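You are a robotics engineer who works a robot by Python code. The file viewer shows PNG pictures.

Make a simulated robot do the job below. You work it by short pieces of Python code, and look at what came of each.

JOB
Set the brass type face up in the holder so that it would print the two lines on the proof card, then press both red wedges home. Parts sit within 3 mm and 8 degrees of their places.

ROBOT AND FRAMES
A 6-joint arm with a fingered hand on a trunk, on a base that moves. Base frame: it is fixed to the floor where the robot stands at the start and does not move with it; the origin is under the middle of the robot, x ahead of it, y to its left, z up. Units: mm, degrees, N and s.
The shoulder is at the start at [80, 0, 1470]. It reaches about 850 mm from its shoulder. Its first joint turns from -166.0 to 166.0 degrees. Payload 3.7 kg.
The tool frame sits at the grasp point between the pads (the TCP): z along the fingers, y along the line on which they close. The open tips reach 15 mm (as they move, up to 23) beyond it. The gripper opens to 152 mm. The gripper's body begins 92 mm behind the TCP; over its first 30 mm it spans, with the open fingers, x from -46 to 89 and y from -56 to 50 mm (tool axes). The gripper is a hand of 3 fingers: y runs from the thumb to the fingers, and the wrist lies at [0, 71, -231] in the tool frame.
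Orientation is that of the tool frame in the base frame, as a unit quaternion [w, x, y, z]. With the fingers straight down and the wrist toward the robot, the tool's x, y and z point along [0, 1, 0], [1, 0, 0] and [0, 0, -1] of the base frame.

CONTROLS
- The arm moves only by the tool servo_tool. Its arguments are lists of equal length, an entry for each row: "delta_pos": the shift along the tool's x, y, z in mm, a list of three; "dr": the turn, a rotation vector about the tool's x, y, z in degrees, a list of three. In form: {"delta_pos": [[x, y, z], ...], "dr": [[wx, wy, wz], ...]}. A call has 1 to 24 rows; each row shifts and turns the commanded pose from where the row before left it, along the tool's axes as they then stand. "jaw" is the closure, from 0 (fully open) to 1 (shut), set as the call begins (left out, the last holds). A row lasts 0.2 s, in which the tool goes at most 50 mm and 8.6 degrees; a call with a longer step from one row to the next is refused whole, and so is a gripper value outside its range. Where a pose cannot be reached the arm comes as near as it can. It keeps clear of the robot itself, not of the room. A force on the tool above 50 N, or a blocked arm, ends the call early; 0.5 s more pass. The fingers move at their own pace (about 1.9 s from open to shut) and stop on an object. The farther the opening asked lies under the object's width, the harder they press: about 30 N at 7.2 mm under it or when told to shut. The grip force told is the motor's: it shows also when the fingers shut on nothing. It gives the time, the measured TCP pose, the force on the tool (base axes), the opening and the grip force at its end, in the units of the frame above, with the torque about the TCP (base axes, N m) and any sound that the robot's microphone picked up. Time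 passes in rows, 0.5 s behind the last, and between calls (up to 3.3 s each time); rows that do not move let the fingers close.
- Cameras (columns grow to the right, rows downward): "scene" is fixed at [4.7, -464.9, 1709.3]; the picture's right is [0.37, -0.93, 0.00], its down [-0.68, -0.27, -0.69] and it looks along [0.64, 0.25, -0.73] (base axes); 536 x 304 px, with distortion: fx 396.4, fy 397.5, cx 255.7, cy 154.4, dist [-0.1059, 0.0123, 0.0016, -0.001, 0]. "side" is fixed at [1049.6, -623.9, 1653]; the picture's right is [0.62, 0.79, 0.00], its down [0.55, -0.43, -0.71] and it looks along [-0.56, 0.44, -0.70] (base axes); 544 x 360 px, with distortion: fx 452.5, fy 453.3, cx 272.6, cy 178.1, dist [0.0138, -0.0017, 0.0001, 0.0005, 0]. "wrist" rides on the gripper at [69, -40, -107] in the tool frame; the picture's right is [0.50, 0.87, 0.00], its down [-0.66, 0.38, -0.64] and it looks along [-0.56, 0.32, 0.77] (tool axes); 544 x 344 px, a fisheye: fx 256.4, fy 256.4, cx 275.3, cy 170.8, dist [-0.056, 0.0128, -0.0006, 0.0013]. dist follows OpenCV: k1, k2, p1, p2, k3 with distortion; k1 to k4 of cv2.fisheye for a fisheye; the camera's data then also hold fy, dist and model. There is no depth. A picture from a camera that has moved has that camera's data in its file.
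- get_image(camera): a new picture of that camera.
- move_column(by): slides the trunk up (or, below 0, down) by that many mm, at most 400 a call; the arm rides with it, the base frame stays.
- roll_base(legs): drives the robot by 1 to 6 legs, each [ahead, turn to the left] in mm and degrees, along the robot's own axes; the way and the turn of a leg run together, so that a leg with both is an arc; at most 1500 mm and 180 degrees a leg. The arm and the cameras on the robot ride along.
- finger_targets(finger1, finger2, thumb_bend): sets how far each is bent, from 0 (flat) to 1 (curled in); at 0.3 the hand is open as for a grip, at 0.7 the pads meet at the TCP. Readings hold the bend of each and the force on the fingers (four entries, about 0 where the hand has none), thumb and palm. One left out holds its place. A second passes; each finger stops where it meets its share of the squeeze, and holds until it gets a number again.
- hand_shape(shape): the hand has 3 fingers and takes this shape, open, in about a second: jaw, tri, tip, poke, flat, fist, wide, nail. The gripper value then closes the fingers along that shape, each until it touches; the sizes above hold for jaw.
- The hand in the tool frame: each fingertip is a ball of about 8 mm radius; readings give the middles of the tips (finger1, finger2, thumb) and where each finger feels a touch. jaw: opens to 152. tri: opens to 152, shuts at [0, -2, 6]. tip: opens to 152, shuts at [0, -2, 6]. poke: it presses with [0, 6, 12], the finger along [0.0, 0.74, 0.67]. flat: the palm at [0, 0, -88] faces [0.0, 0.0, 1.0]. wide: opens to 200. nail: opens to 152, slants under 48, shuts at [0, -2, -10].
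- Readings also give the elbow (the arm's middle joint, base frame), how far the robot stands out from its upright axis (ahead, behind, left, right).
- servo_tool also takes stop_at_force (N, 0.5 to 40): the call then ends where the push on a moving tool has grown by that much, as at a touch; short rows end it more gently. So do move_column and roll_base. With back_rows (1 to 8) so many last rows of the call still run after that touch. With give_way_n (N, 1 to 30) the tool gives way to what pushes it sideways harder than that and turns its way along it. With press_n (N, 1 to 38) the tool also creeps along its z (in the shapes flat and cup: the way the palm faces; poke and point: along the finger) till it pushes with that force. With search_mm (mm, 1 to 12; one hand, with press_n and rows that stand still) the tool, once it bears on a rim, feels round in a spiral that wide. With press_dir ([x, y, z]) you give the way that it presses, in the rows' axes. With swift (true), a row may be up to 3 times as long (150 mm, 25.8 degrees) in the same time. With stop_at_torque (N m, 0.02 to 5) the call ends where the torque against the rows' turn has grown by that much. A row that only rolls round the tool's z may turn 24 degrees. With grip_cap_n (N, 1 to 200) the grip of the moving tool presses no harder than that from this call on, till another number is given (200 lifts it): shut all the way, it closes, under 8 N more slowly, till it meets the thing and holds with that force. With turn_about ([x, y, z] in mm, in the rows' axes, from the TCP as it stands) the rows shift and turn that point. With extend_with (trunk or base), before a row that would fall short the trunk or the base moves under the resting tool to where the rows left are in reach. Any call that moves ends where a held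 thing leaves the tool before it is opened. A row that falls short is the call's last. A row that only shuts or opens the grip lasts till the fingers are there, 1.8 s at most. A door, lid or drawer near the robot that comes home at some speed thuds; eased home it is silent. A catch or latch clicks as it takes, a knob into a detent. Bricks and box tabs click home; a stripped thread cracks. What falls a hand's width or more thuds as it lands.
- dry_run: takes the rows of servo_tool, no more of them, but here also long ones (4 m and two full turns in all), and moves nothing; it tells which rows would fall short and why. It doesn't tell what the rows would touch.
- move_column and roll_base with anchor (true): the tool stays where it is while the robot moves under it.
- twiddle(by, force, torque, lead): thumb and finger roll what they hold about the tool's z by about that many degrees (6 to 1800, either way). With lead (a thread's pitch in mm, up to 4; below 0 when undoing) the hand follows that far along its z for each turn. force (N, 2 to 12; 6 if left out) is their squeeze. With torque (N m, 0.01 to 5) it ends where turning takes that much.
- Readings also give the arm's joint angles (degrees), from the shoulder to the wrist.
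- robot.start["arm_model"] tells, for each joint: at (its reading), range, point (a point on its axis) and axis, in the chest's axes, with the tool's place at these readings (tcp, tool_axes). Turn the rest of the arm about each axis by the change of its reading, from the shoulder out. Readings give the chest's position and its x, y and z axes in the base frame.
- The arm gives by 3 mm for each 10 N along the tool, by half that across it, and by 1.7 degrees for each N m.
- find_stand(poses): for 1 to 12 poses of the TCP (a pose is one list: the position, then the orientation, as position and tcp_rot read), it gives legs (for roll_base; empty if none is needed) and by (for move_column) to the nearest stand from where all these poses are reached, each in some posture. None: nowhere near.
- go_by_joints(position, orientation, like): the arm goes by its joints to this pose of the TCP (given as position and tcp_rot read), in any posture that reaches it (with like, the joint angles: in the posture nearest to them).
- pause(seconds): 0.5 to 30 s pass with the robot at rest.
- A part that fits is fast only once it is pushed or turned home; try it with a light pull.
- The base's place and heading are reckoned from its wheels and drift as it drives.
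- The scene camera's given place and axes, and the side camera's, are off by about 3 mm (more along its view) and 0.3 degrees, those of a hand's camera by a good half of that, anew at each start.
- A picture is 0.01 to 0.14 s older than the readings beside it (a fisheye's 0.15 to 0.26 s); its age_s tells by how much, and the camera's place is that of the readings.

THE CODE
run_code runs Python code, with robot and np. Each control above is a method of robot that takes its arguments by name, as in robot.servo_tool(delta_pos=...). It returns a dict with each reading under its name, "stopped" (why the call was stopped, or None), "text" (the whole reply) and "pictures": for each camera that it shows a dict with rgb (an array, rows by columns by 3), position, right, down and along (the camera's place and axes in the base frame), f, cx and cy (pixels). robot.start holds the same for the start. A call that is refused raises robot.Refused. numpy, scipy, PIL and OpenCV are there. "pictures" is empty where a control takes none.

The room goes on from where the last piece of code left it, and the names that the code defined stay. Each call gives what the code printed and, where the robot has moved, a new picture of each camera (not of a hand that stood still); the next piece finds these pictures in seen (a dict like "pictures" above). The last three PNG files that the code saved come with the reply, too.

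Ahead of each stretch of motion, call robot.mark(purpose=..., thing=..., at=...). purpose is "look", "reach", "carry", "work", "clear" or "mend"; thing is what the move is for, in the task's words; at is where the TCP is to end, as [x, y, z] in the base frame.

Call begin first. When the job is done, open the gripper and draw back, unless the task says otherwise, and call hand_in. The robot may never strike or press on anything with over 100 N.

Request:
begin()

```text
The code runs in /workdir/runs/start0.
time: 0.0
position: [327.7, -23.0, 798.6]
tcp_rot: [0.0, 0.707, 0.707, -0.001]
force: [-0.4, 0.5, -0.3]
wrist_torque: [0.01, 0.02, 0.01]
gripper_width: 152.2
finger_force: 0.0
shape: jaw
bend: [0.3, 0.3, 0.3]
finger forces: [0.1, 0.0, 0.0, 0.1, 0.1, 0.0]
fingertips: [[73.2, 41.8, 5.9], [-73.5, 41.9, 5.9], [-0.3, -83.2, 5.6]]
joint angles: [4.0, 7.5, 0.0, 66.1, -2.8, -113.5, -4.2]
elbow: [158.7, -9.0, 1138.2]
trunk travel left (down, up): [-830.0, 10.0]
robot x, y, heading: [1.8, -2.9, -0.0]
stands out: [452.0, 268.0, 304.0, 304.0]
chest position: [0.8, 0.3, 1469.6]
chest axes: [[1.0, 0.0, 0.0], [0.0, 1.0, 0.0], [0.0, 0.0, 1.0]]
at 0 s; pictures: scene, wrist, side
```

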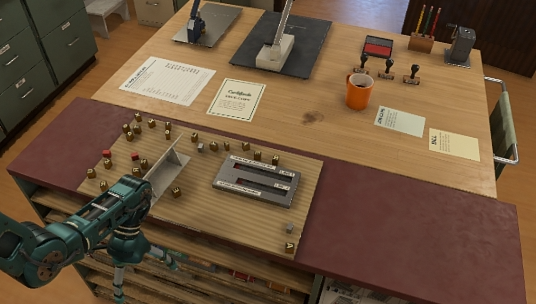

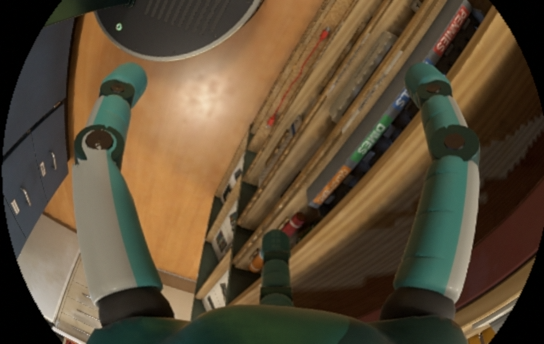

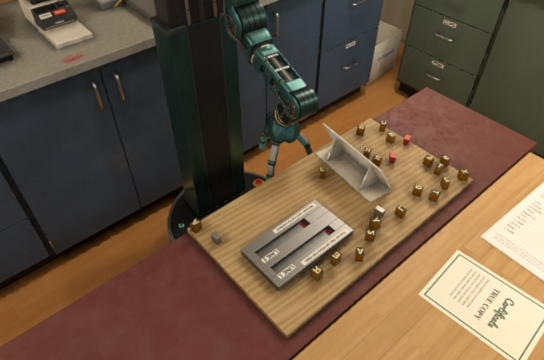

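```python
import numpy as np, cv2, json
from PIL import Image
print(robot.start.keys())
for k,v in robot.start.items():
    if k!='pictures': print(k, v)
for c,p in robot.start['pictures'].items():
    print(c, {k:(v if k!='rgb' else v.shape) for k,v in p.items()})
def crop(p,box,s,name):
    im=Image.fromarray(p['rgb']).crop(box)
    im=im.resize((im.width*s,im.height*s),Image.LANCZOS); im.save(name)
P=robot.start['pictures']
crop(P['scene'],(60,100,340,280),5,'a.png')
crop(P['side'],(170,100,490,345),4,'b.png')
```

```text
dict_keys(['stopped', 'text', 'time', 'position', 'tcp_rot', 'force', 'wrist_torque', 'gripper_width', 'finger_force', 'shape', 'bend', 'finger forces', 'fingertips', 'joint angles', 'elbow', 'trunk travel left (down, up)', 'robot x, y, heading', 'stands out', 'chest position', 'chest axes', 'pictures', 'arm_model'])
stopped None
text time: 0.0
position: [327.7, -23.0, 798.6]
tcp_rot: [0.0, 0.707, 0.707, -0.001]
force: [-0.4, 0.5, -0.3]
wrist_torque: [0.01, 0.02, 0.01]
gripper_width: 152.2
finger_force: 0.0
shape: jaw
bend: [0.3, 0.3, 0.3]
finger forces: [0.1, 0.0, 0.0, 0.1, 0.1, 0.0]
fingertips: [[73.2, 41.8, 5.9], [-73.5, 41.9, 5.9], [-0.3, -83.2, 5.6]]
joint angles: [4.0, 7.5, 0.0, 66.1, -2.8, -113.5, -4.2]
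elbow: [158.7, -9.0, 1138.2]
trunk travel left (down, up): [-830.0, 10.0]
robot x, y, heading: [1.8, -2.9, -0.0]
stands out: [452.0, 268.0, 304.0, 304.0]
chest position: [0.8, 0.3, 1469.6]
chest axes: [[1.0, 0.0, 0.0], [0.0, 1.0, 0.0], [0.0, 0.0, 1.0]]
time 0.0
position [327.7, -23.0, 798.6]
tcp_rot [0.0, 0.707, 0.707, -0.001]
force [-0.4, 0.5, -0.3]
wrist_torque [0.01, 0.02, 0.01]
gripper_width 152.2
finger_force 0.0
shape jaw
bend [0.3, 0.3, 0.3]
finger forces [0.1, 0.0, 0.0, 0.1, 0.1, 0.0]
fingertips [[73.2, 41.8, 5.9], [-73.5, 41.9, 5.9], [-0.3, -83.2, 5.6]]
joint angles [4.0, 7.5, 0.0, 66.1, -2.8, -113.5, -4.2]
elbow [158.7, -9.0, 1138.2]
trunk travel left (down, up) [-830.0, 10.0]
robot x, y, heading [1.8, -2.9, -0.0]
stands out [452.0, 268.0, 304.0, 304.0]
chest position [0.8, 0.3, 1469.6]
chest axes [[1.0, 0.0, 0.0], [0.0, 1.0, 0.0], [0.0, 0.0, 1.0]]
arm_model {'at': [3.99, 7.46, 0.0, 66.14, -2.78, -113.51, -4.16], 'range': [[-164.0, 164.0], [-66.0, 124.0], [0.0, 0.0], [2.0, 147.0], [-164.0, 164.0], [-115.0, 55.0], [-172.0, 172.0]], 'point': [[80.0, 0.0, 98.3], [80.0, 0.0, 0.1], [93.3, -0.9, -101.5], [158.9, -5.5, -333.8], [229.2, -10.4, -391.1], [399.5, -22.3, -441.3], [354.5, -22.2, -494.9]], 'axis': [[0.0, 0.0, -1.0], [-0.0695, -0.9976, 0.0], [0.0, 0.0, 0.0], [-0.0695, -0.9976, 0.0], [0.957, -0.0667, -0.2822], [-0.0557, -0.9974, 0.0466], [-0.6427, 0.0001, -0.7661]], 'slides': [False, False, False, False, False, False, False], 'tcp': [328.8, -22.2, -671.9], 'tool_axes': [[0.0001, 1.0, 0.0001], [1.0, -0.0001, 0.0001], [0.0001, 0.0001, -1.0]]}
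scene {'position': array([   4.7, -464.9, 1709.3]), 'right': array([ 0.3671, -0.9302,  0.    ]), 'down': array([-0.6761, -0.2668, -0.6868]), 'along': array([ 0.6388,  0.2521, -0.7269]), 'f': 396.4, 'cx': 255.7, 'cy': 154.4, 'fy': 397.5, 'dist': array([-0.1059,  0.0123,  0.0016, -0.001 ,  0.    ]), 'model': 'radial', 'age_s': 0.091, 'rgb': (304, 536, 3)}
wrist {'position': array([288.9,  47. , 904.6]), 'right': array([0.8663, 0.4996, 0.0018]), 'down': array([ 0.3813, -0.6635,  0.6438]), 'along': array([ 0.3227, -0.557 , -0.7652]), 'f': 256.4, 'cx': 275.3, 'cy': 170.8, 'fy': 256.4, 'dist': array([-0.056 ,  0.0128, -0.0006,  0.0013]), 'model': 'fisheye', 'age_s': 0.213, 'rgb': (344, 544, 3)}
side {'position': array([1049.6, -623.9, 1653. ]), 'right': array([0.6171, 0.7868, 0.    ]), 'down': array([ 0.5521, -0.433 , -0.7125]), 'along': array([-0.5606,  0.4397, -0.7017]), 'f': 452.5, 'cx': 272.6, 'cy': 178.1, 'fy': 453.3, 'dist': array([ 0.0138, -0.0017,  0.0001,  0.0005,  0.    ]), 'model': 'radial', 'age_s': 0.076, 'rgb': (360, 544, 3)}
at 0 s; pictures: a.png, b.png
```

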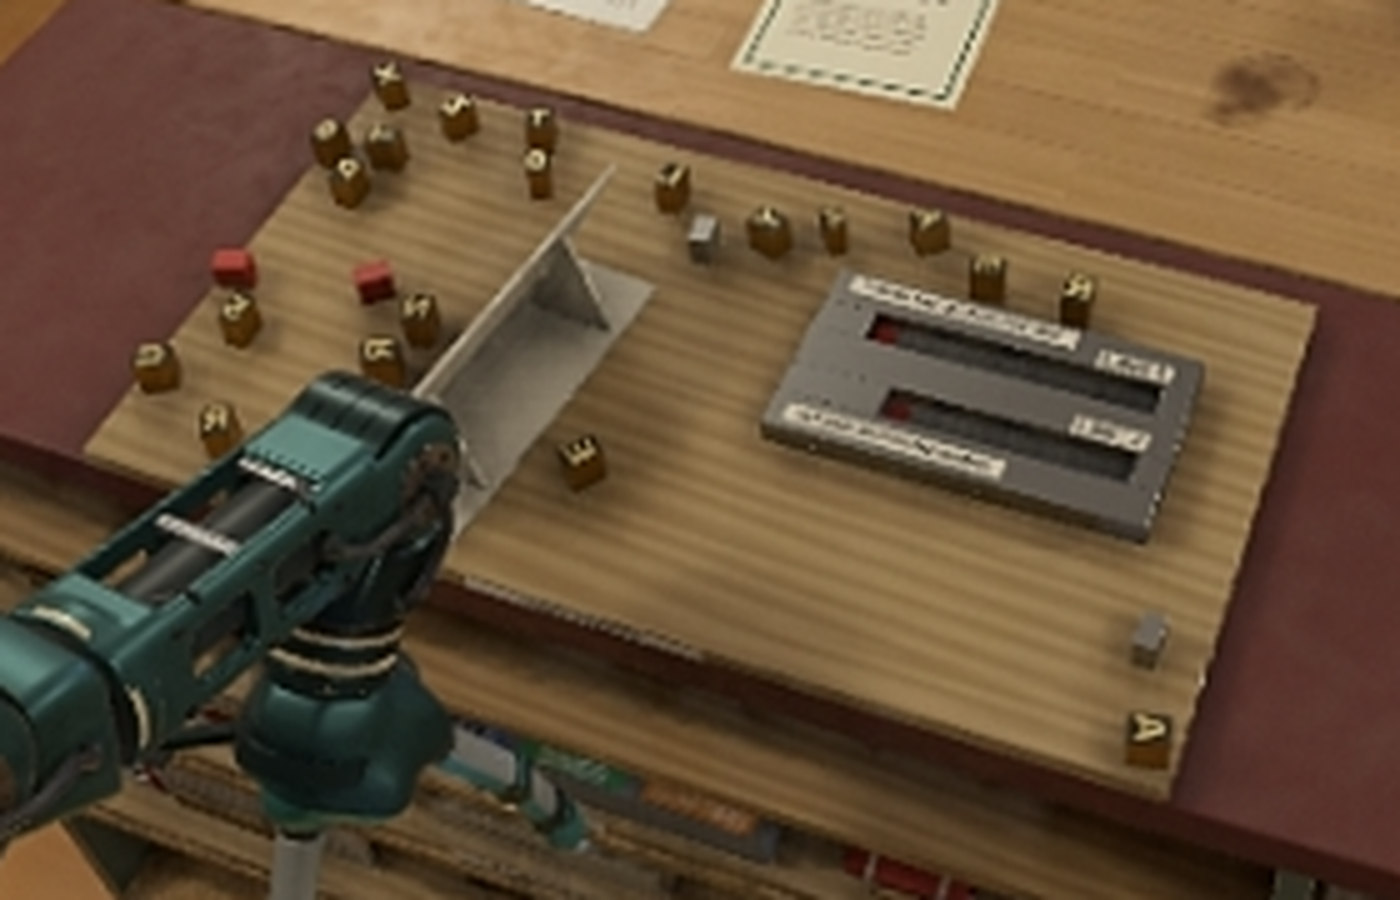

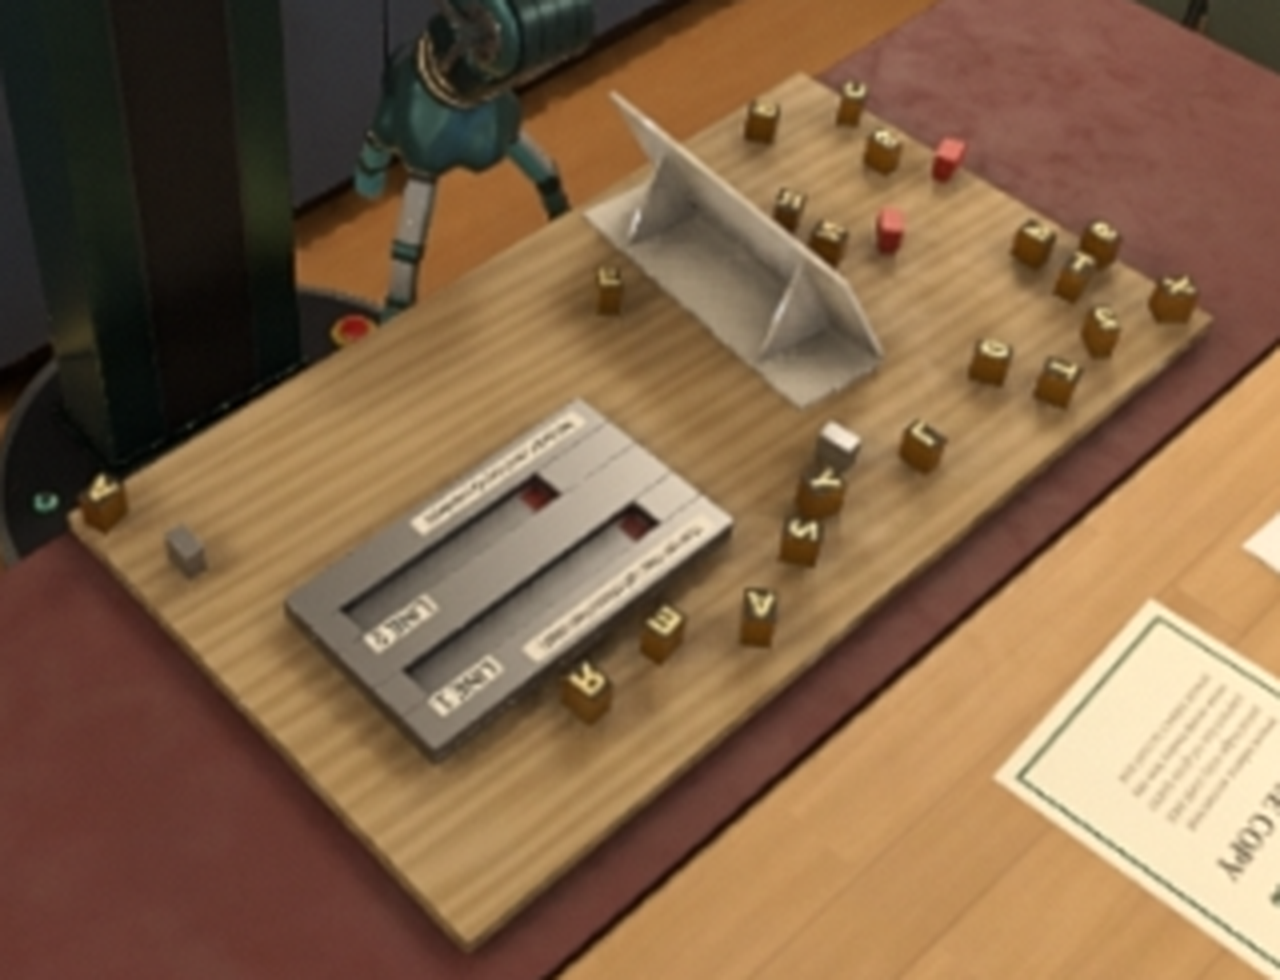

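```python
from scipy.spatial.transform import Rotation as Rot
from scipy.optimize import least_squares
def camR(p):
    R=np.array([p['right'],p['down'],p['along']],float)
    U,S,Vt=np.linalg.svd(R); return U@Vt
def K(p): return np.array([[p['f'],0,p['cx']],[0,p['fy'],p['cy']],[0,0,1.]])
def proj(p,X):
    X=np.atleast_2d(np.asarray(X,float)); c=(X-p['position'])@camR(p).T
    d=np.asarray(p['dist'],float)
    if p['model']=='fisheye':
        r=np.hypot(c[:,0],c[:,1]); th=np.arctan2(r,c[:,2]); t2=th*th
        td=th*(1+d[0]*t2+d[1]*t2**2+d[2]*t2**3+d[3]*t2**4); s=td/np.maximum(r,1e-9)
        return np.stack([p['f']*c[:,0]*s+p['cx'],p['fy']*c[:,1]*s+p['cy']],1)
    x=c[:,0]/c[:,2]; y=c[:,1]/c[:,2]; r2=x*x+y*y
    k=1+d[0]*r2+d[1]*r2**2+d[4]*r2**3
    xd=x*k+2*d[2]*x*y+d[3]*(r2+2*x*x); yd=y*k+d[2]*(r2+2*y*y)+2*d[3]*x*y
    return np.stack([p['f']*xd+p['cx'],p['fy']*yd+p['cy']],1)
def ray(p,uv):
    uv=np.asarray(uv,float); d=np.asarray(p['dist'],float)
    if p['model']=='fisheye':
        x=(uv[0]-p['cx'])/p['f']; y=(uv[1]-p['cy'])/p['fy']; td=np.hypot(x,y); th=td
        for _ in range(30):
            t2=th*th; th=td/(1+d[0]*t2+d[1]*t2**2+d[2]*t2**3+d[3]*t2**4)
        v=np.array([x/max(td,1e-9)*np.sin(th),y/max(td,1e-9)*np.sin(th),np.cos(th)])
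    else:
        n=cv2.undistortPointsIter(uv.reshape(1,1,2),K(p),d,None,None,(3,50,1e-9)).ravel(); v=np.array([n[0],n[1],1]); v/=np.linalg.norm(v)
    return camR(p).T@v
def onz(p,uv,z):
    r=ray(p,uv); return p['position']+r*(z-p['position'][2])/r[2]
def tri(obs):
    A=np.zeros((3,3)); b=np.zeros(3)
    for p,uv in obs:
        r=ray(p,uv); M=np.eye(3)-np.outer(r,r); A+=M; b+=M@p['position']
    X=np.linalg.solve(A,b)
    return X,[np.round(proj(p,X)[0]-uv,1) for p,uv in obs]
np.set_printoptions(precision=2,suppress=True,linewidth=150)
A=lambda x,y:np.array([60+x/5-.5,100+y/5-.5])
B=lambda x,y:np.array([170+x/4-.5,100+y/4-.5])
pairs={'board far right':((1317,308),(467,942)),'board near right':((1170,788),(70,515)),'board near left':((85,447),(801,72)),
'holder far right':((1203,364),(436,750)),'holder near right':((1147,527),(287,603)),'holder near left':((762,421),(581,399)),'holder far left':((843,270),(733,518)),
'A top':((1149,727),(103,489)),'gray top':((1149,630),(184,544)),'E':((582,450),(609,276)),'R':((1078,287),(587,680)),'X':((388,72),(1177,285)),'red1':((233,260),(950,150)),'red2':((373,272),(890,219)),
'stand base':((655,290),(801,407)),'card top far':((613,166),(848,282))}
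for k,(a,b) in pairs.items():
    print(k,*tri([(P['scene'],A(*a)),(P['side'],B(*b))]))
```

```text
board far right [ 767.54 -368.82  891.51] [array([0.9, 0.6]), array([ 1.4, -0.9])]
board near right [ 451.53 -384.5   895.56] [array([1.3, 0.8]), array([ 1.4, -0.8])]
board near left [424.53 208.3  899.28] [array([0.8, 0.8]), array([ 0.7, -0.8])]
holder far right [ 690.69 -324.66  907.31] [array([1.1, 0.7]), array([ 1.5, -1. ])]
holder near right [ 578.01 -330.7   907.55] [array([1.2, 0.8]), array([ 1.6, -1. ])]
holder near left [ 566.84 -123.04  910.44] [array([0.7, 0.6]), array([ 0.9, -0.7])]
holder far left [ 679.81 -117.97  911.32] [array([0.6, 0.5]), array([ 0.8, -0.7])]
A top [ 464.85 -368.64  918.25] [array([1.4, 0.9]), array([ 1.6, -0.9])]
gray top [ 517.72 -352.11  912.39] [array([1.6, 1. ]), array([ 1.9, -1.1])]
E [509.35 -50.18 919.74] [array([0.7, 0.7]), array([ 0.8, -0.7])]
R [ 709.93 -246.73  916.95] [array([1.1, 0.9]), array([ 1.6, -1.2])]
X [720.67 205.43 920.98] [array([0.6, 0.7]), array([ 0.9, -0.8])]
red1 [555.43 201.35 917.83] [array([0.6, 0.6]), array([ 0.7, -0.7])]
red2 [576.46 120.83 918.19] [array([0.7, 0.7]), array([ 0.8, -0.8])]
stand base [639.23 -19.94 896.7 ] [array([0.6, 0.6]), array([ 0.8, -0.7])]
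card top far [640.7   -5.42 986.34] [array([0.5, 0.5]), array([ 0.6, -0.6])]
at 0 s; pictures: none, as the robot has not moved
```

```python
AM=robot.start['arm_model']
q0=np.array(AM['at']); pts=np.array(AM['point']); axs=np.array(AM['axis']); rng=np.array(AM['range'])
T0R=np.array(AM['tool_axes']).T; T0p=np.array(AM['tcp'])
JI=[0,1,3,4,5,6]
def fk(q,full=False):
    R=np.eye(3); t=np.zeros(3); J=[]
    for i in range(7):
        if i==2: J.append(R@pts[i]+t); continue
        J.append(R@pts[i]+t)
        a=axs[i]/np.linalg.norm(axs[i]); Ri=Rot.from_rotvec(a*np.radians(q[i]-q0[i])).as_matrix()
        t=R@(pts[i]-Ri@pts[i])+t; R=R@Ri
    if full: return R@T0p+t,R@T0R,np.array(J)
    return R@T0p+t,R@T0R
R0=np.array([[0,1,0],[1,0,0],[0,0,-1.]]).T
def Ryaw(a): return Rot.from_euler('z',a,degrees=True).as_matrix()@R0
def ik(p,R,qs,chest=np.array([0.8,0.3,1469.6]),lim=True):
    def f(x):
        q=np.zeros(7); q[JI]=x; pp,RR=fk(q)
        return np.r_[pp+chest-p,200*Rot.from_matrix(RR@R.T).as_rotvec()]
    x0=np.array(qs)[JI]
    if lim:
        x0=np.clip(x0,rng[JI,0]+.01,rng[JI,1]-.01)
        s=least_squares(f,x0,bounds=(rng[JI,0],rng[JI,1]),max_nfev=60)
    else: s=least_squares(f,x0,max_nfev=60)
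    q=np.zeros(7); q[JI]=s.x; return q,np.linalg.norm(s.fun)
for p in [(328,-23,1000),(520,130,1030),(630,-220,915),(700,150,915),(470,170,915),(465,-368,915)]:
    print(p)
    for sg in (1,-1):
        q=q0.copy()
        for yaw in range(0,181*sg,30*sg):
            q,e=ik(np.array(p,float),Ryaw(yaw),q,lim=False)
            print('  ',yaw,q.round(0),round(e,1), 'LIM' if ((q<rng[:,0]-.01)|(q>rng[:,1]+.01)).any() else '')
```

```text
(328, -23, 1000)
   0 [   4.    6.    0.  113.   -7. -159.  -10.] 0.0 LIM
   30 [  -2.    5.    0.  115.  -38. -151.  -56.] 0.0 LIM
   60 [  -8.    1.    0.  119.  -48. -136.  -83.] 0.0 LIM
   90 [ -11.   -4.    0.  125.  -47. -120. -104.] 0.0 LIM
   120 [ -10.  -11.    0.  131.  -38. -102. -124.] 0.0 
   150 [  -4.  -16.    0.  135.  -21.  -85. -151.] 0.0 
   180 [   8.  -17.    0.  136.    5.  -80. -187.] 0.0 LIM
   0 [   4.    6.    0.  113.   -7. -159.  -10.] 0.0 LIM
   -30 [  11.    6.    0.  114.   30. -155.   42.] 0.0 LIM
   -60 [  17.    3.    0.  117.   46. -142.   75.] 0.0 LIM
   -90 [  21.   -2.    0.  123.   48. -126.   97.] 0.0 LIM
   -120 [  22.   -8.    0.  129.   42. -108.  116.] 0.0 
   -150 [ 18. -14.   0. 134.  28. -90. 140.] 0.0 
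   -180 [  8. -17.   0. 136.   5. -80. 173.] 0.0 LIM
(520, 130, 1030)
   0 [ -14.   44.    0.   56.   14. -139.   21.] 0.0 LIM
   30 [ -18.   44.    0.   56.  -11. -139.  -18.] 0.0 LIM
   60 [ -22.   41.    0.   63.  -32. -132.  -54.] 0.0 LIM
   90 [ -25.   35.    0.   74.  -42. -120.  -84.] 0.0 LIM
   120 [ -25.   28.    0.   86.  -42. -105. -109.] 0.0 
   150 [ -24.   23.    0.   95.  -31.  -91. -135.] 0.0 
   180 [ -19.   19.    0.  101.  -12.  -82. -163.] 0.0 
   0 [ -14.   44.    0.   56.   14. -139.   21.] 0.0 LIM
   -30 [ -11.   40.    0.   64.   34. -131.   57.] 0.0 LIM
   -60 [  -8.   34.    0.   75.   43. -119.   86.] 0.0 LIM
   -90 [  -8.   28.    0.   87.   41. -104.  112.] 0.0 
   -120 [-10.  22.   0.  96.  30. -90. 137.] 0.0 
   -150 [-14.  19.   0. 101.  10. -81. 166.] 0.0 
   -180 [-19.  19.   0. 101. -12. -82. 197.] 0.0 LIM
(630, -220, 915)
   0 [ 20.  56.   0.  13. -13. -90. -17.] 83.7 
   30 [ 17.  55.   0.  13. -28. -83. -40.] 72.7 
   60 [ 16.  54.   0.  13. -40. -71. -61.] 55.1 
   90 [ 16.  53.   0.  14. -46. -56. -83.] 34.4 
   120 [  17.   52.    0.   13.  -42.  -39. -110.] 15.8 
   150 [  21.   52.    0.   13.  -14.  -26. -161.] 5.6 
   180 [  25.   52.    0.   13.   31.  -30. -227.] 8.8 LIM
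   0 [ 20.  56.   0.  13. -13. -90. -17.] 83.7 
   -30 [ 23.  56.   0.  13.   5. -91.   6.] 85.8 
   -60 [ 25.  56.   0.  13.  21. -87.  30.] 78.7 
   -90 [ 27.  55.   0.  13.  35. -77.  51.] 63.8 
   -120 [ 28.  54.   0.  13.  44. -63.  72.] 44.0 
   -150 [ 27.  53.   0.  13.  46. -47.  96.] 23.7 
   -180 [ 25.  52.   0.  13.  31. -30. 133.] 8.8 
(700, 150, 915)
   0 [-12.  57.   0.  13.   8. -87.  11.] 113.1 
   30 [-15.  57.   0.  13. -10. -86. -13.] 112.7 
   60 [-17.  56.   0.  13. -26. -80. -35.] 103.3 
   90 [-19.  55.   0.  13. -38. -69. -56.] 86.9 
   120 [-19.  54.   0.  13. -46. -55. -77.] 67.1 
   150 [ -18.   53.    0.   13.  -46.  -38. -102.] 48.7 
   180 [ -15.   53.    0.   13.  -24.  -23. -147.] 37.4 
   0 [-12.  57.   0.  13.   8. -87.  11.] 113.1 
   -30 [-10.  56.   0.  13.  24. -81.  33.] 104.5 
   -60 [ -9.  55.   0.  13.  37. -70.  54.] 88.7 
   -90 [ -8.  54.   0.  13.  46. -56.  75.] 69.1 
   -120 [ -9.  53.   0.  13.  46. -39.  99.] 50.2 
   -150 [-12.  53.   0.  13.  28. -24. 141.] 38.0 
   -180 [-15.  53.   0.  13. -24. -23. 213.] 37.4 LIM
(470, 170, 915)
   0 [ -20.   38.    0.   43.   15. -118.   23.] 0.0 LIM
   30 [ -24.   40.    0.   40.   -4. -119.   -6.] 0.0 LIM
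   60 [ -29.   36.    0.   47.  -22. -117.  -35.] 0.0 LIM
   90 [ -32.   29.    0.   59.  -35. -108.  -64.] 0.0 
   120 [-33.  22.   0.  71. -40. -95. -90.] 0.0 
   150 [ -32.   15.    0.   82.  -35.  -78. -116.] 0.0 
   180 [ -28.   11.    0.   88.  -20.  -64. -149.] 0.0 
   0 [ -20.   38.    0.   43.   15. -118.   23.] 0.0 LIM
   -30 [ -17.   32.    0.   54.   30. -113.   52.] 0.0 
   -60 [ -14.   25.    0.   66.   39. -101.   79.] 0.0 
   -90 [-14.  18.   0.  78.  39. -85. 105.] 0.0 
   -120 [-17.  12.   0.  86.  28. -69. 134.] 0.0 
   -150 [-22.   9.   0.  90.   6. -60. 171.] 0.0 
   -180 [-28.  11.   0.  88. -20. -64. 211.] 0.0 LIM
(465, -368, 915)
   0 [ 39.  54.   0.  13. -24. -91. -34.] 41.0 
   30 [ 37.  53.   0.  13. -36. -81. -56.] 24.7 
   60 [ 36.  52.   0.  13. -44. -67. -78.] 3.8 
   90 [ 38.  64.   0. -18. -62. -35. -79.] 0.0 LIM
   120 [ 41.  68.   0. -29. -90. -12. -76.] 0.0 LIM
   150 [  46.   68.    0.  -29.  -87.   10. -106.] 0.0 LIM
   180 [  50.   65.    0.  -20. -117.   33. -101.] 0.0 LIM
   0 [ 39.  54.   0.  13. -24. -91. -34.] 41.0 
   -30 [ 42.  55.   0.  13.  -8. -97. -11.] 49.7 
   -60 [ 46.  55.   0.  13.   9. -97.  13.] 49.4 
   -90 [ 49.  54.   0.  13.  25. -91.  36.] 39.9 
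   -120 [ 51.  53.   0.  13.  37. -80.  58.] 23.1 
   -150 [ 51.  52.   0.  13.  44. -66.  80.] 2.1 
   -180 [ 50.  65.   0. -20.  63. -33.  79.] 0.0 LIM
at 0 s; pictures: none, as the robot has not moved
```

```python
sc=P['scene']; sd=P['side']
for uv in [(7,168),(60,187),(200,238),(290,265),(340,280),(400,298)]:
    print(uv,onz(sc,uv,883))
for uv in [(0,357),(100,298),(180,241),(400,103),(424,88)]:
    print('side',uv,onz(sd,uv,883))
print('card bottom far',onz(sd,B(880,355),898),'card top near',onz(sd,B(613,94),986),'base near',onz(sd,B(584,215),897))
crop(sc,(0,130,420,304),3,'a.png')
crop(sd,(0,0,544,360),2,'b.png')
```

```text
(7, 168) [417.34 472.   883.  ]
(60, 187) [422.15 273.44 883.  ]
(200, 238) [ 425.39 -154.97  883.  ]
(290, 265) [ 437.21 -378.59  883.  ]
(340, 280) [ 442.21 -494.89  883.  ]
(400, 298) [ 446.89 -629.52  883.  ]
side (0, 357) [ 489.44 -782.02  883.  ]
side (100, 298) [ 487.16 -601.38  883.  ]
side (180, 241) [ 462.55 -413.5   883.  ]
side (400, 103) [418.49 342.12 883.  ]
side (424, 88) [411.81 459.12 883.  ]
card bottom far [640.27  42.13 898.  ] card top near [443.07   4.46 986.  ] base near [442.19 -10.07 897.  ]
at 0 s; pictures: a.png, b.png
```

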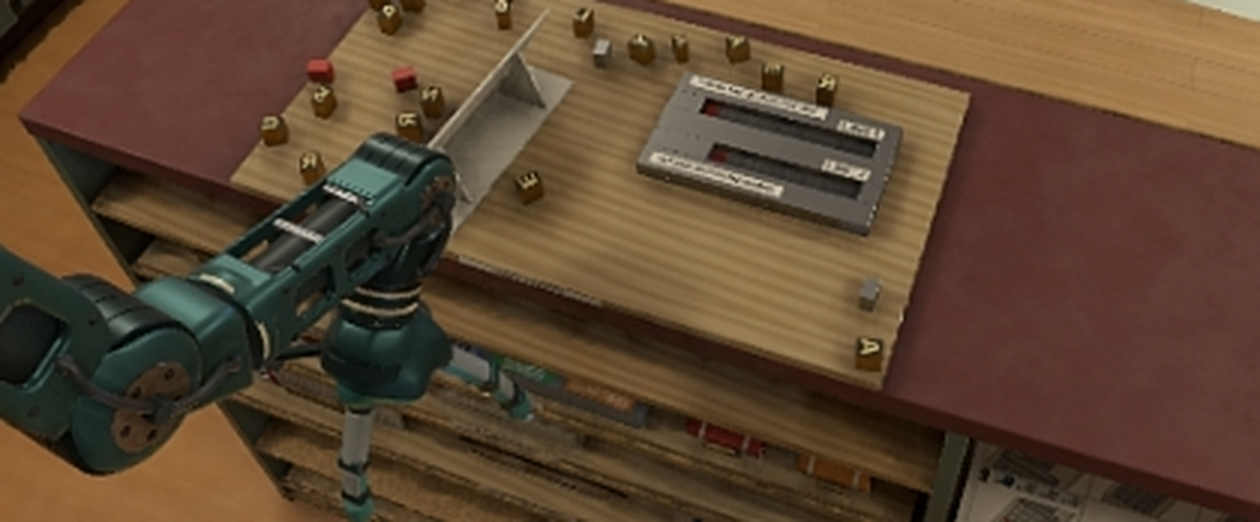

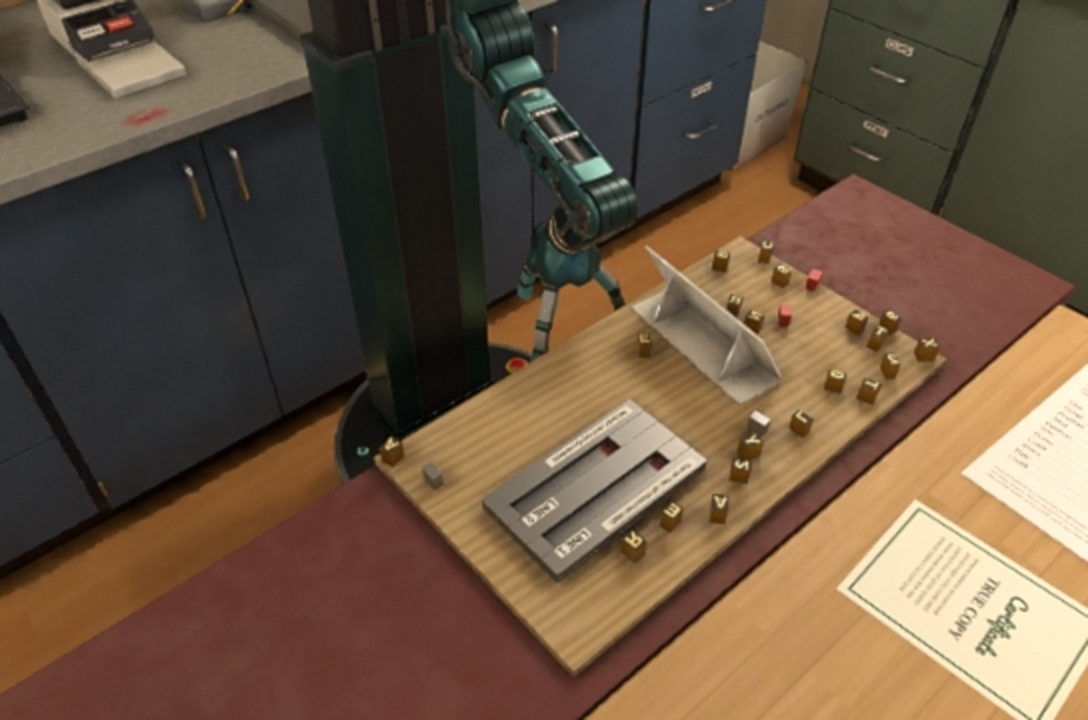

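```python
from scipy.interpolate import PchipInterpolator
ST={'r':robot.start}
def q2R(q): return Rot.from_quat([q[1],q[2],q[3],q[0]]).as_matrix()
def R2q(R):
    x,y,z,w=Rot.from_matrix(R).as_quat(); return [w,x,y,z]
def cur():
    r=ST['r']; return np.array(r['position'],float),q2R(r['tcp_rot'])
def yawof(R):
    y=R[:,1]; return np.degrees(np.arctan2(y[1],y[0]))
def rows_from(poses,start):
    p,R=start; dp=[];dr=[]
    for pn,Rn in poses:
        dp.append((R.T@(pn-p)).round(3).tolist()); dr.append(np.degrees(Rot.from_matrix(R.T@Rn).as_rotvec()).round(3).tolist()); p,R=pn,Rn
    return dp,dr
def mkR(yaw,tx=0,ty=0):
    # yaw about base z, then lean about the tool's x and y
    return Ryaw(yaw)@Rot.from_rotvec(np.radians([tx,ty,0])).as_matrix()
def spline(wps,vmax=42,wmax=7.8,ease=True):
    W=np.array([list(w)+[0]*(6-len(w)) for w in wps],float)
    seg=np.maximum(np.linalg.norm(np.diff(W[:,:3],axis=0),axis=1)/vmax,np.linalg.norm(np.diff(W[:,3:],axis=0),axis=1)/wmax)
    s=np.r_[0,np.cumsum(np.maximum(seg,1e-3))]; f=PchipInterpolator(s,W)
    ss=np.linspace(0,s[-1],600); D=f(ss)
    d=np.maximum(np.linalg.norm(np.diff(D[:,:3],axis=0),axis=1)/vmax,np.linalg.norm(np.diff(D[:,3:],axis=0),axis=1)/wmax)
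    L=np.r_[0,np.cumsum(d+1e-9)]
    n=max(1,int(np.ceil(L[-1]+(1.2 if ease else 0))))
    w=np.ones(n)
    if ease and n>=3: w[0]=.5; w[-1]=.3
    t=np.cumsum(w)/w.sum()*L[-1]
    out=f(np.interp(t,L,ss))
    return [(o[:3],mkR(*o[3:])) for o in out]
def check(poses,q=None,chest=None,verbose=True):
    q=np.array(ST['r']['joint angles']) if q is None else q
    chest=np.array(ST['r']['chest position']) if chest is None else chest
    out=[]
    for p,R in poses:
        q,e=ik(p,R,q,chest); out.append(q)
        if verbose: print(p.round(0),round(yawof(R)),q.round(0),round(e,1))
    return out
p,R=cur()
poses=spline([(*p,0),(300,-15,820,-50),(298,5,915,-100),(370,60,1025,-120),(550,140,1045,-110)])
print(len(poses)); check(poses)
dp,dr=rows_from(poses,cur())
print(robot.dry_run(delta_pos=dp,dr=dr)['text'])
```

```text
23
[325. -23. 799.] -4 [   5.    6.    0.   68.   -1. -114.   -1.] 0.0
[319. -22. 800.] -11 [   7.    5.    0.   70.    3. -115.    5.] 0.0
[313. -21. 802.] -19 [   8.    4.    0.   72.    7. -115.   11.] 0.3
[308. -20. 806.] -27 [  10.    2.    0.   74.   12. -115.   18.] 0.7
[304. -18. 810.] -34 [  12.    1.    0.   77.   16. -115.   24.] 0.0
[302. -17. 814.] -42 [  13.   -1.    0.   80.   20. -114.   31.] 0.0
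[300. -15. 819.] -49 [  15.   -2.    0.   83.   23. -113.   38.] 0.0
[300. -13. 826.] -57 [  16.   -4.    0.   86.   27. -112.   45.] 0.0
[299. -12. 836.] -64 [  17.   -5.    0.   90.   30. -111.   52.] 0.0
[299.  -9. 848.] -72 [  18.   -7.    0.   94.   34. -110.   59.] 0.0
[298.  -7. 862.] -80 [  18.   -9.    0.   99.   36. -108.   67.] 0.0
[298.  -3. 879.] -87 [  19.  -11.    0.  105.   39. -107.   76.] 0.0
[298.   1. 899.] -95 [  18.  -13.    0.  111.   40. -105.   85.] 0.0
[299.   7. 923.] -102 [  17.  -14.    0.  117.   41. -103.   95.] 0.0
[312.  20. 957.] -110 [  13.  -13.    0.  124.   41. -101.  108.] 0.0
[332.  35. 990.] -115 [   8.  -10.    0.  128.   39. -101.  121.] 0.0
[ 357.   52. 1018.] -119 [   2.   -5.    0.  130.   36. -102.  132.] 0.0
[ 390.   71. 1030.] -120 [  -2.    2.    0.  126.   34. -101.  137.] 0.0
[ 426.   90. 1037.] -119 [  -5.    8.    0.  119.   33. -100.  138.] 0.0
[ 463.  106. 1041.] -118 [ -7.  14.   0. 111.  32. -98. 138.] 0.0
[ 500.  121. 1044.] -115 [ -8.  21.   0. 102.  33. -96. 135.] 0.0
[ 539.  136. 1045.] -111 [ -9.  28.   0.  90.  34. -94. 130.] 0.0
[ 550.  140. 1045.] -110 [ -9.  30.   0.  86.  34. -93. 128.] 0.0
every row is in reach
fingertips at the last pose, as now bent (base frame): [[605.0, 75.0, 1039.0], [468.0, 126.0, 1039.0], [580.0, 219.0, 1040.0]]
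at 0 s; pictures: scene, wrist, side
```

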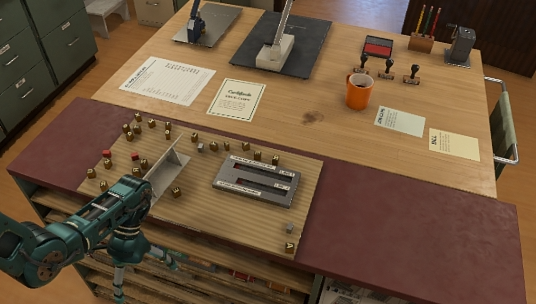

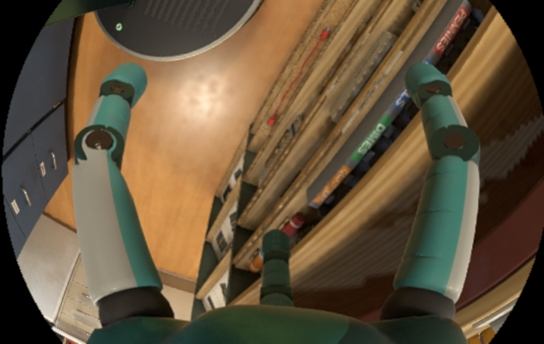

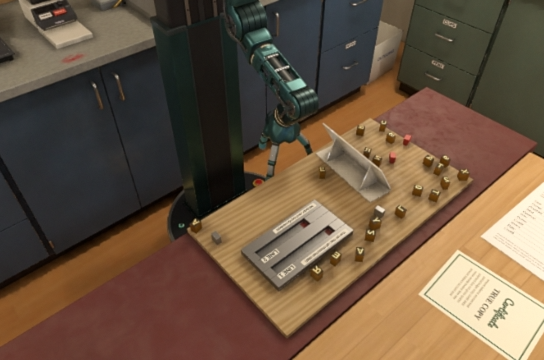

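```python
LOG=[]
def servo(poses,start=None,**kw):
    start=cur() if start is None else start
    dp,dr=rows_from(poses,start)
    r=robot.servo_tool(delta_pos=dp,dr=dr,**kw); ST['r']=r; LOG.append(r); return r
def brief(r=None):
    r=r or ST['r']; R=q2R(r['tcp_rot'])
    print('t',r['time'],'pos',r['position'],'yaw %.1f'%yawof(R),'z',R[:,2].round(3),'F',r['force'],'w',r['gripper_width'],'ff',r['finger_force'],'stop',r['stopped'])
    print('   q',r['joint angles'],'tips',r['fingertips'],'bend',r['bend'],r['finger forces'])
def big(p,s=3,name='w.png',box=None):
    im=Image.fromarray(p['rgb'])
    if box: im=im.crop(box)
    im.resize((int(im.width*s),int(im.height*s)),Image.LANCZOS).save(name)
p,R=cur()
poses=spline([(*p,0),(300,-15,820,-50),(298,5,915,-100),(370,60,1025,-118),(590,150,1035,-105)],vmax=46)
print(len(poses)); qs=check(poses,verbose=False); print(np.array(qs).min(0),np.array(qs).max(0))
robot.mark(purpose='look',thing='proof card',at=[590,150,1035])
r=servo(poses); brief(); print(r['text'])
W1=robot.get_image(camera='wrist')['pictures']['wrist']; big(W1)
```

```text
23
[  -9.41  -14.29    0.     67.67   -0.87 -115.     -1.31] [ 18.64  37.88   0.   129.01  41.12 -88.42 135.78]
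t 5.2 pos [593.3, 150.1, 1037.1] yaw -105.1 z [-0. -0. -1.] F [0.6, 0.6, 0.2] w 152.2 ff 0.1 stop None
   q [-9.4, 38.9, 0.0, 67.7, 35.7, -88.0, 119.3] tips [[73.2, 41.8, 5.9], [-73.5, 41.9, 5.9], [-0.3, -83.2, 5.6]] bend [0.3, 0.3, 0.3] [0.0, 0.1, 0.0, 0.0, 0.1, 0.0]
time: 5.2
position: [593.3, 150.1, 1037.1]
tcp_rot: [0.002, 0.991, -0.131, 0.0]
force: [0.6, 0.6, 0.2]
wrist_torque: [0.02, -0.03, 0.01]
gripper_width: 152.2
finger_force: 0.1
shape: jaw
bend: [0.3, 0.3, 0.3]
finger forces: [0.0, 0.1, 0.0, 0.0, 0.1, 0.0]
fingertips: [[73.2, 41.8, 5.9], [-73.5, 41.9, 5.9], [-0.3, -83.2, 5.6]]
joint angles: [-9.4, 38.9, 0.0, 67.7, 35.7, -88.0, 119.3]
elbow: [318.6, 39.9, 1227.2]
joints allow a turn about the tool's z of: [50.0, -60.0]
trunk travel left (down, up): [-830.0, 10.0]
robot x, y, heading: [1.8, -2.9, -0.0]
stands out: [699.0, 268.0, 304.0, 304.0]
chest position: [-0.4, -0.6, 1469.8]
chest axes: [[1.0, 0.0, 0.0004], [0.0, 1.0, 0.0001], [-0.0004, -0.0001, 1.0]]
at 5 s; pictures: scene, wrist, side, w.png
```

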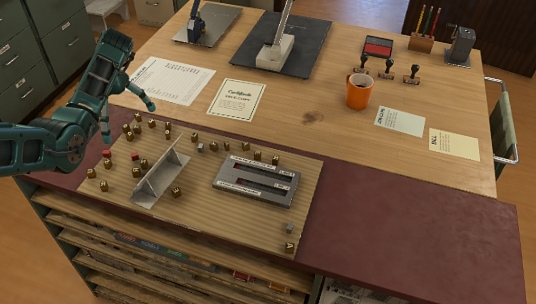

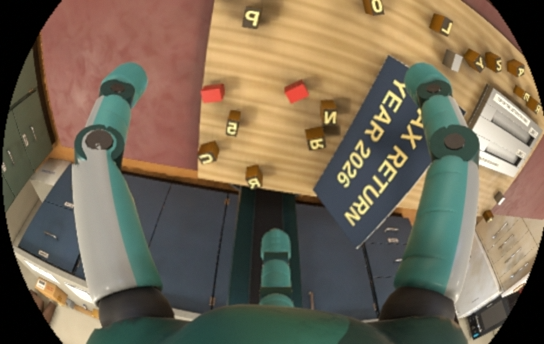

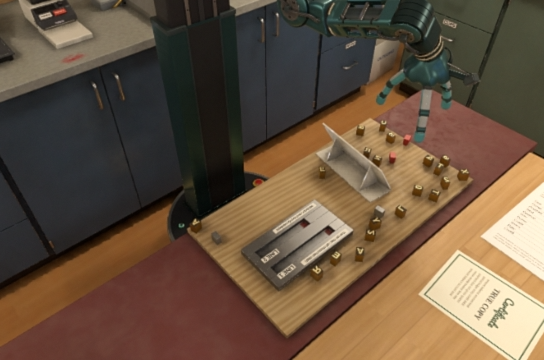

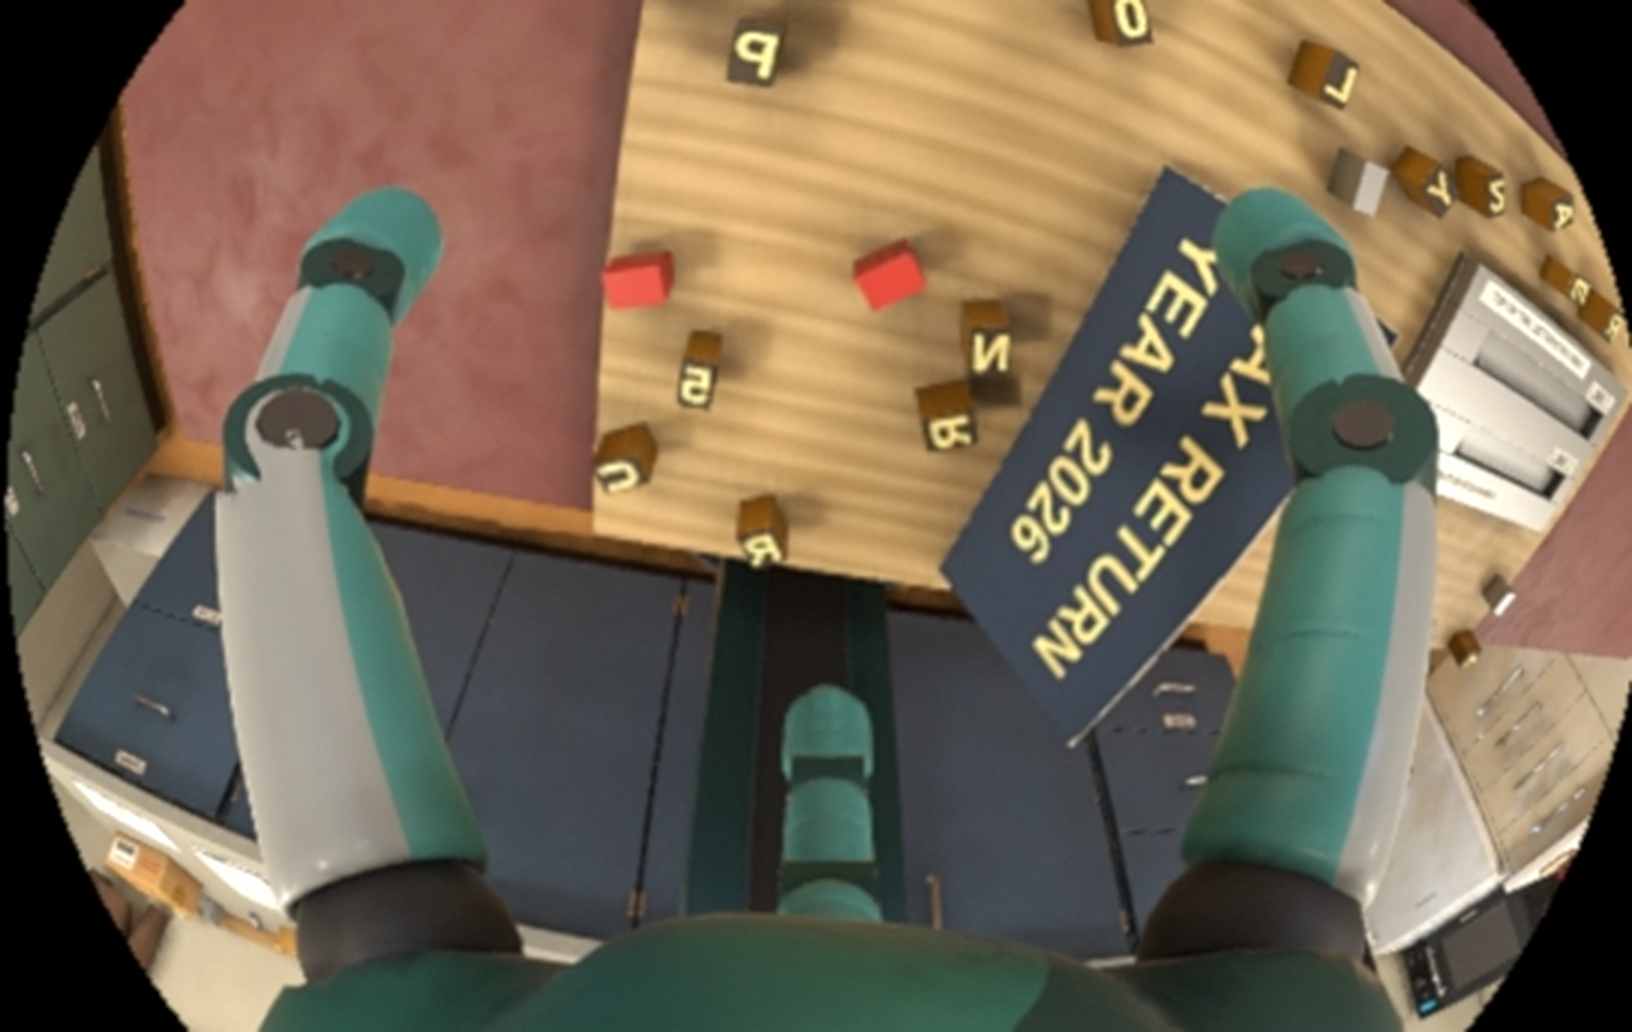

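```python
def avg(cam,n=8):
    rs=[robot.get_image(camera=cam) for _ in range(n)]
    p=dict(rs[-1]['pictures'][cam]); st=np.array([r['pictures'][cam]['rgb'].astype(float) for r in rs])
    p['rgb']=st.mean(0).round().astype(np.uint8); p['sd']=st.std(0).mean(); p['read']=rs[-1]
    return p
S1=avg('scene'); D1=avg('side'); W1=avg('wrist'); print(S1['sd'],D1['sd'],W1['sd']); print(W1['read']['text'])
def ortho(p,x0,x1,y0,y1,z,s=4,grid=0):
    # top view as the robot sees it: x up, y to the left
    xs=x1-(np.arange(int((x1-x0)*s))+.5)/s; ys=y1-(np.arange(int((y1-y0)*s))+.5)/s
    X,Y=np.meshgrid(xs,ys,indexing='ij'); uv=proj(p,np.stack([X.ravel(),Y.ravel(),np.full(X.size,z)],1)).astype(np.float32)
    im=cv2.remap(p['rgb'],uv[:,0].reshape(X.shape),uv[:,1].reshape(X.shape),cv2.INTER_CUBIC)
    if grid:
        im=im.copy()
        for x in range(int(np.ceil(x0/grid))*grid,int(x1)+1,grid):
            v=int((x1-x)*s); cv2.line(im,(0,v),(8,v),(0,255,255),1); cv2.putText(im,str(x),(10,v+4),0,.4,(0,255,255),1)
        for y in range(int(np.ceil(y0/grid))*grid,int(y1)+1,grid):
            u=int((y1-y)*s); cv2.line(im,(u,0),(u,8),(0,255,255),1); cv2.putText(im,str(y),(u-12,20),0,.4,(0,255,255),1)
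    return im
def save(im,n): Image.fromarray(im).save(n)
save(ortho(D1,420,780,-400,240,919,2.5,50),'a.png')
save(ortho(S1,420,780,-400,240,919,2.5,50),'b.png')
save(ortho(W1,420,780,-400,240,919,2.5,50),'c.png')
```

```text
0.6909022873367204 0.6871330703233525 2.895161617098548
taken
at 5 s; pictures: a.png, b.png, c.png
```

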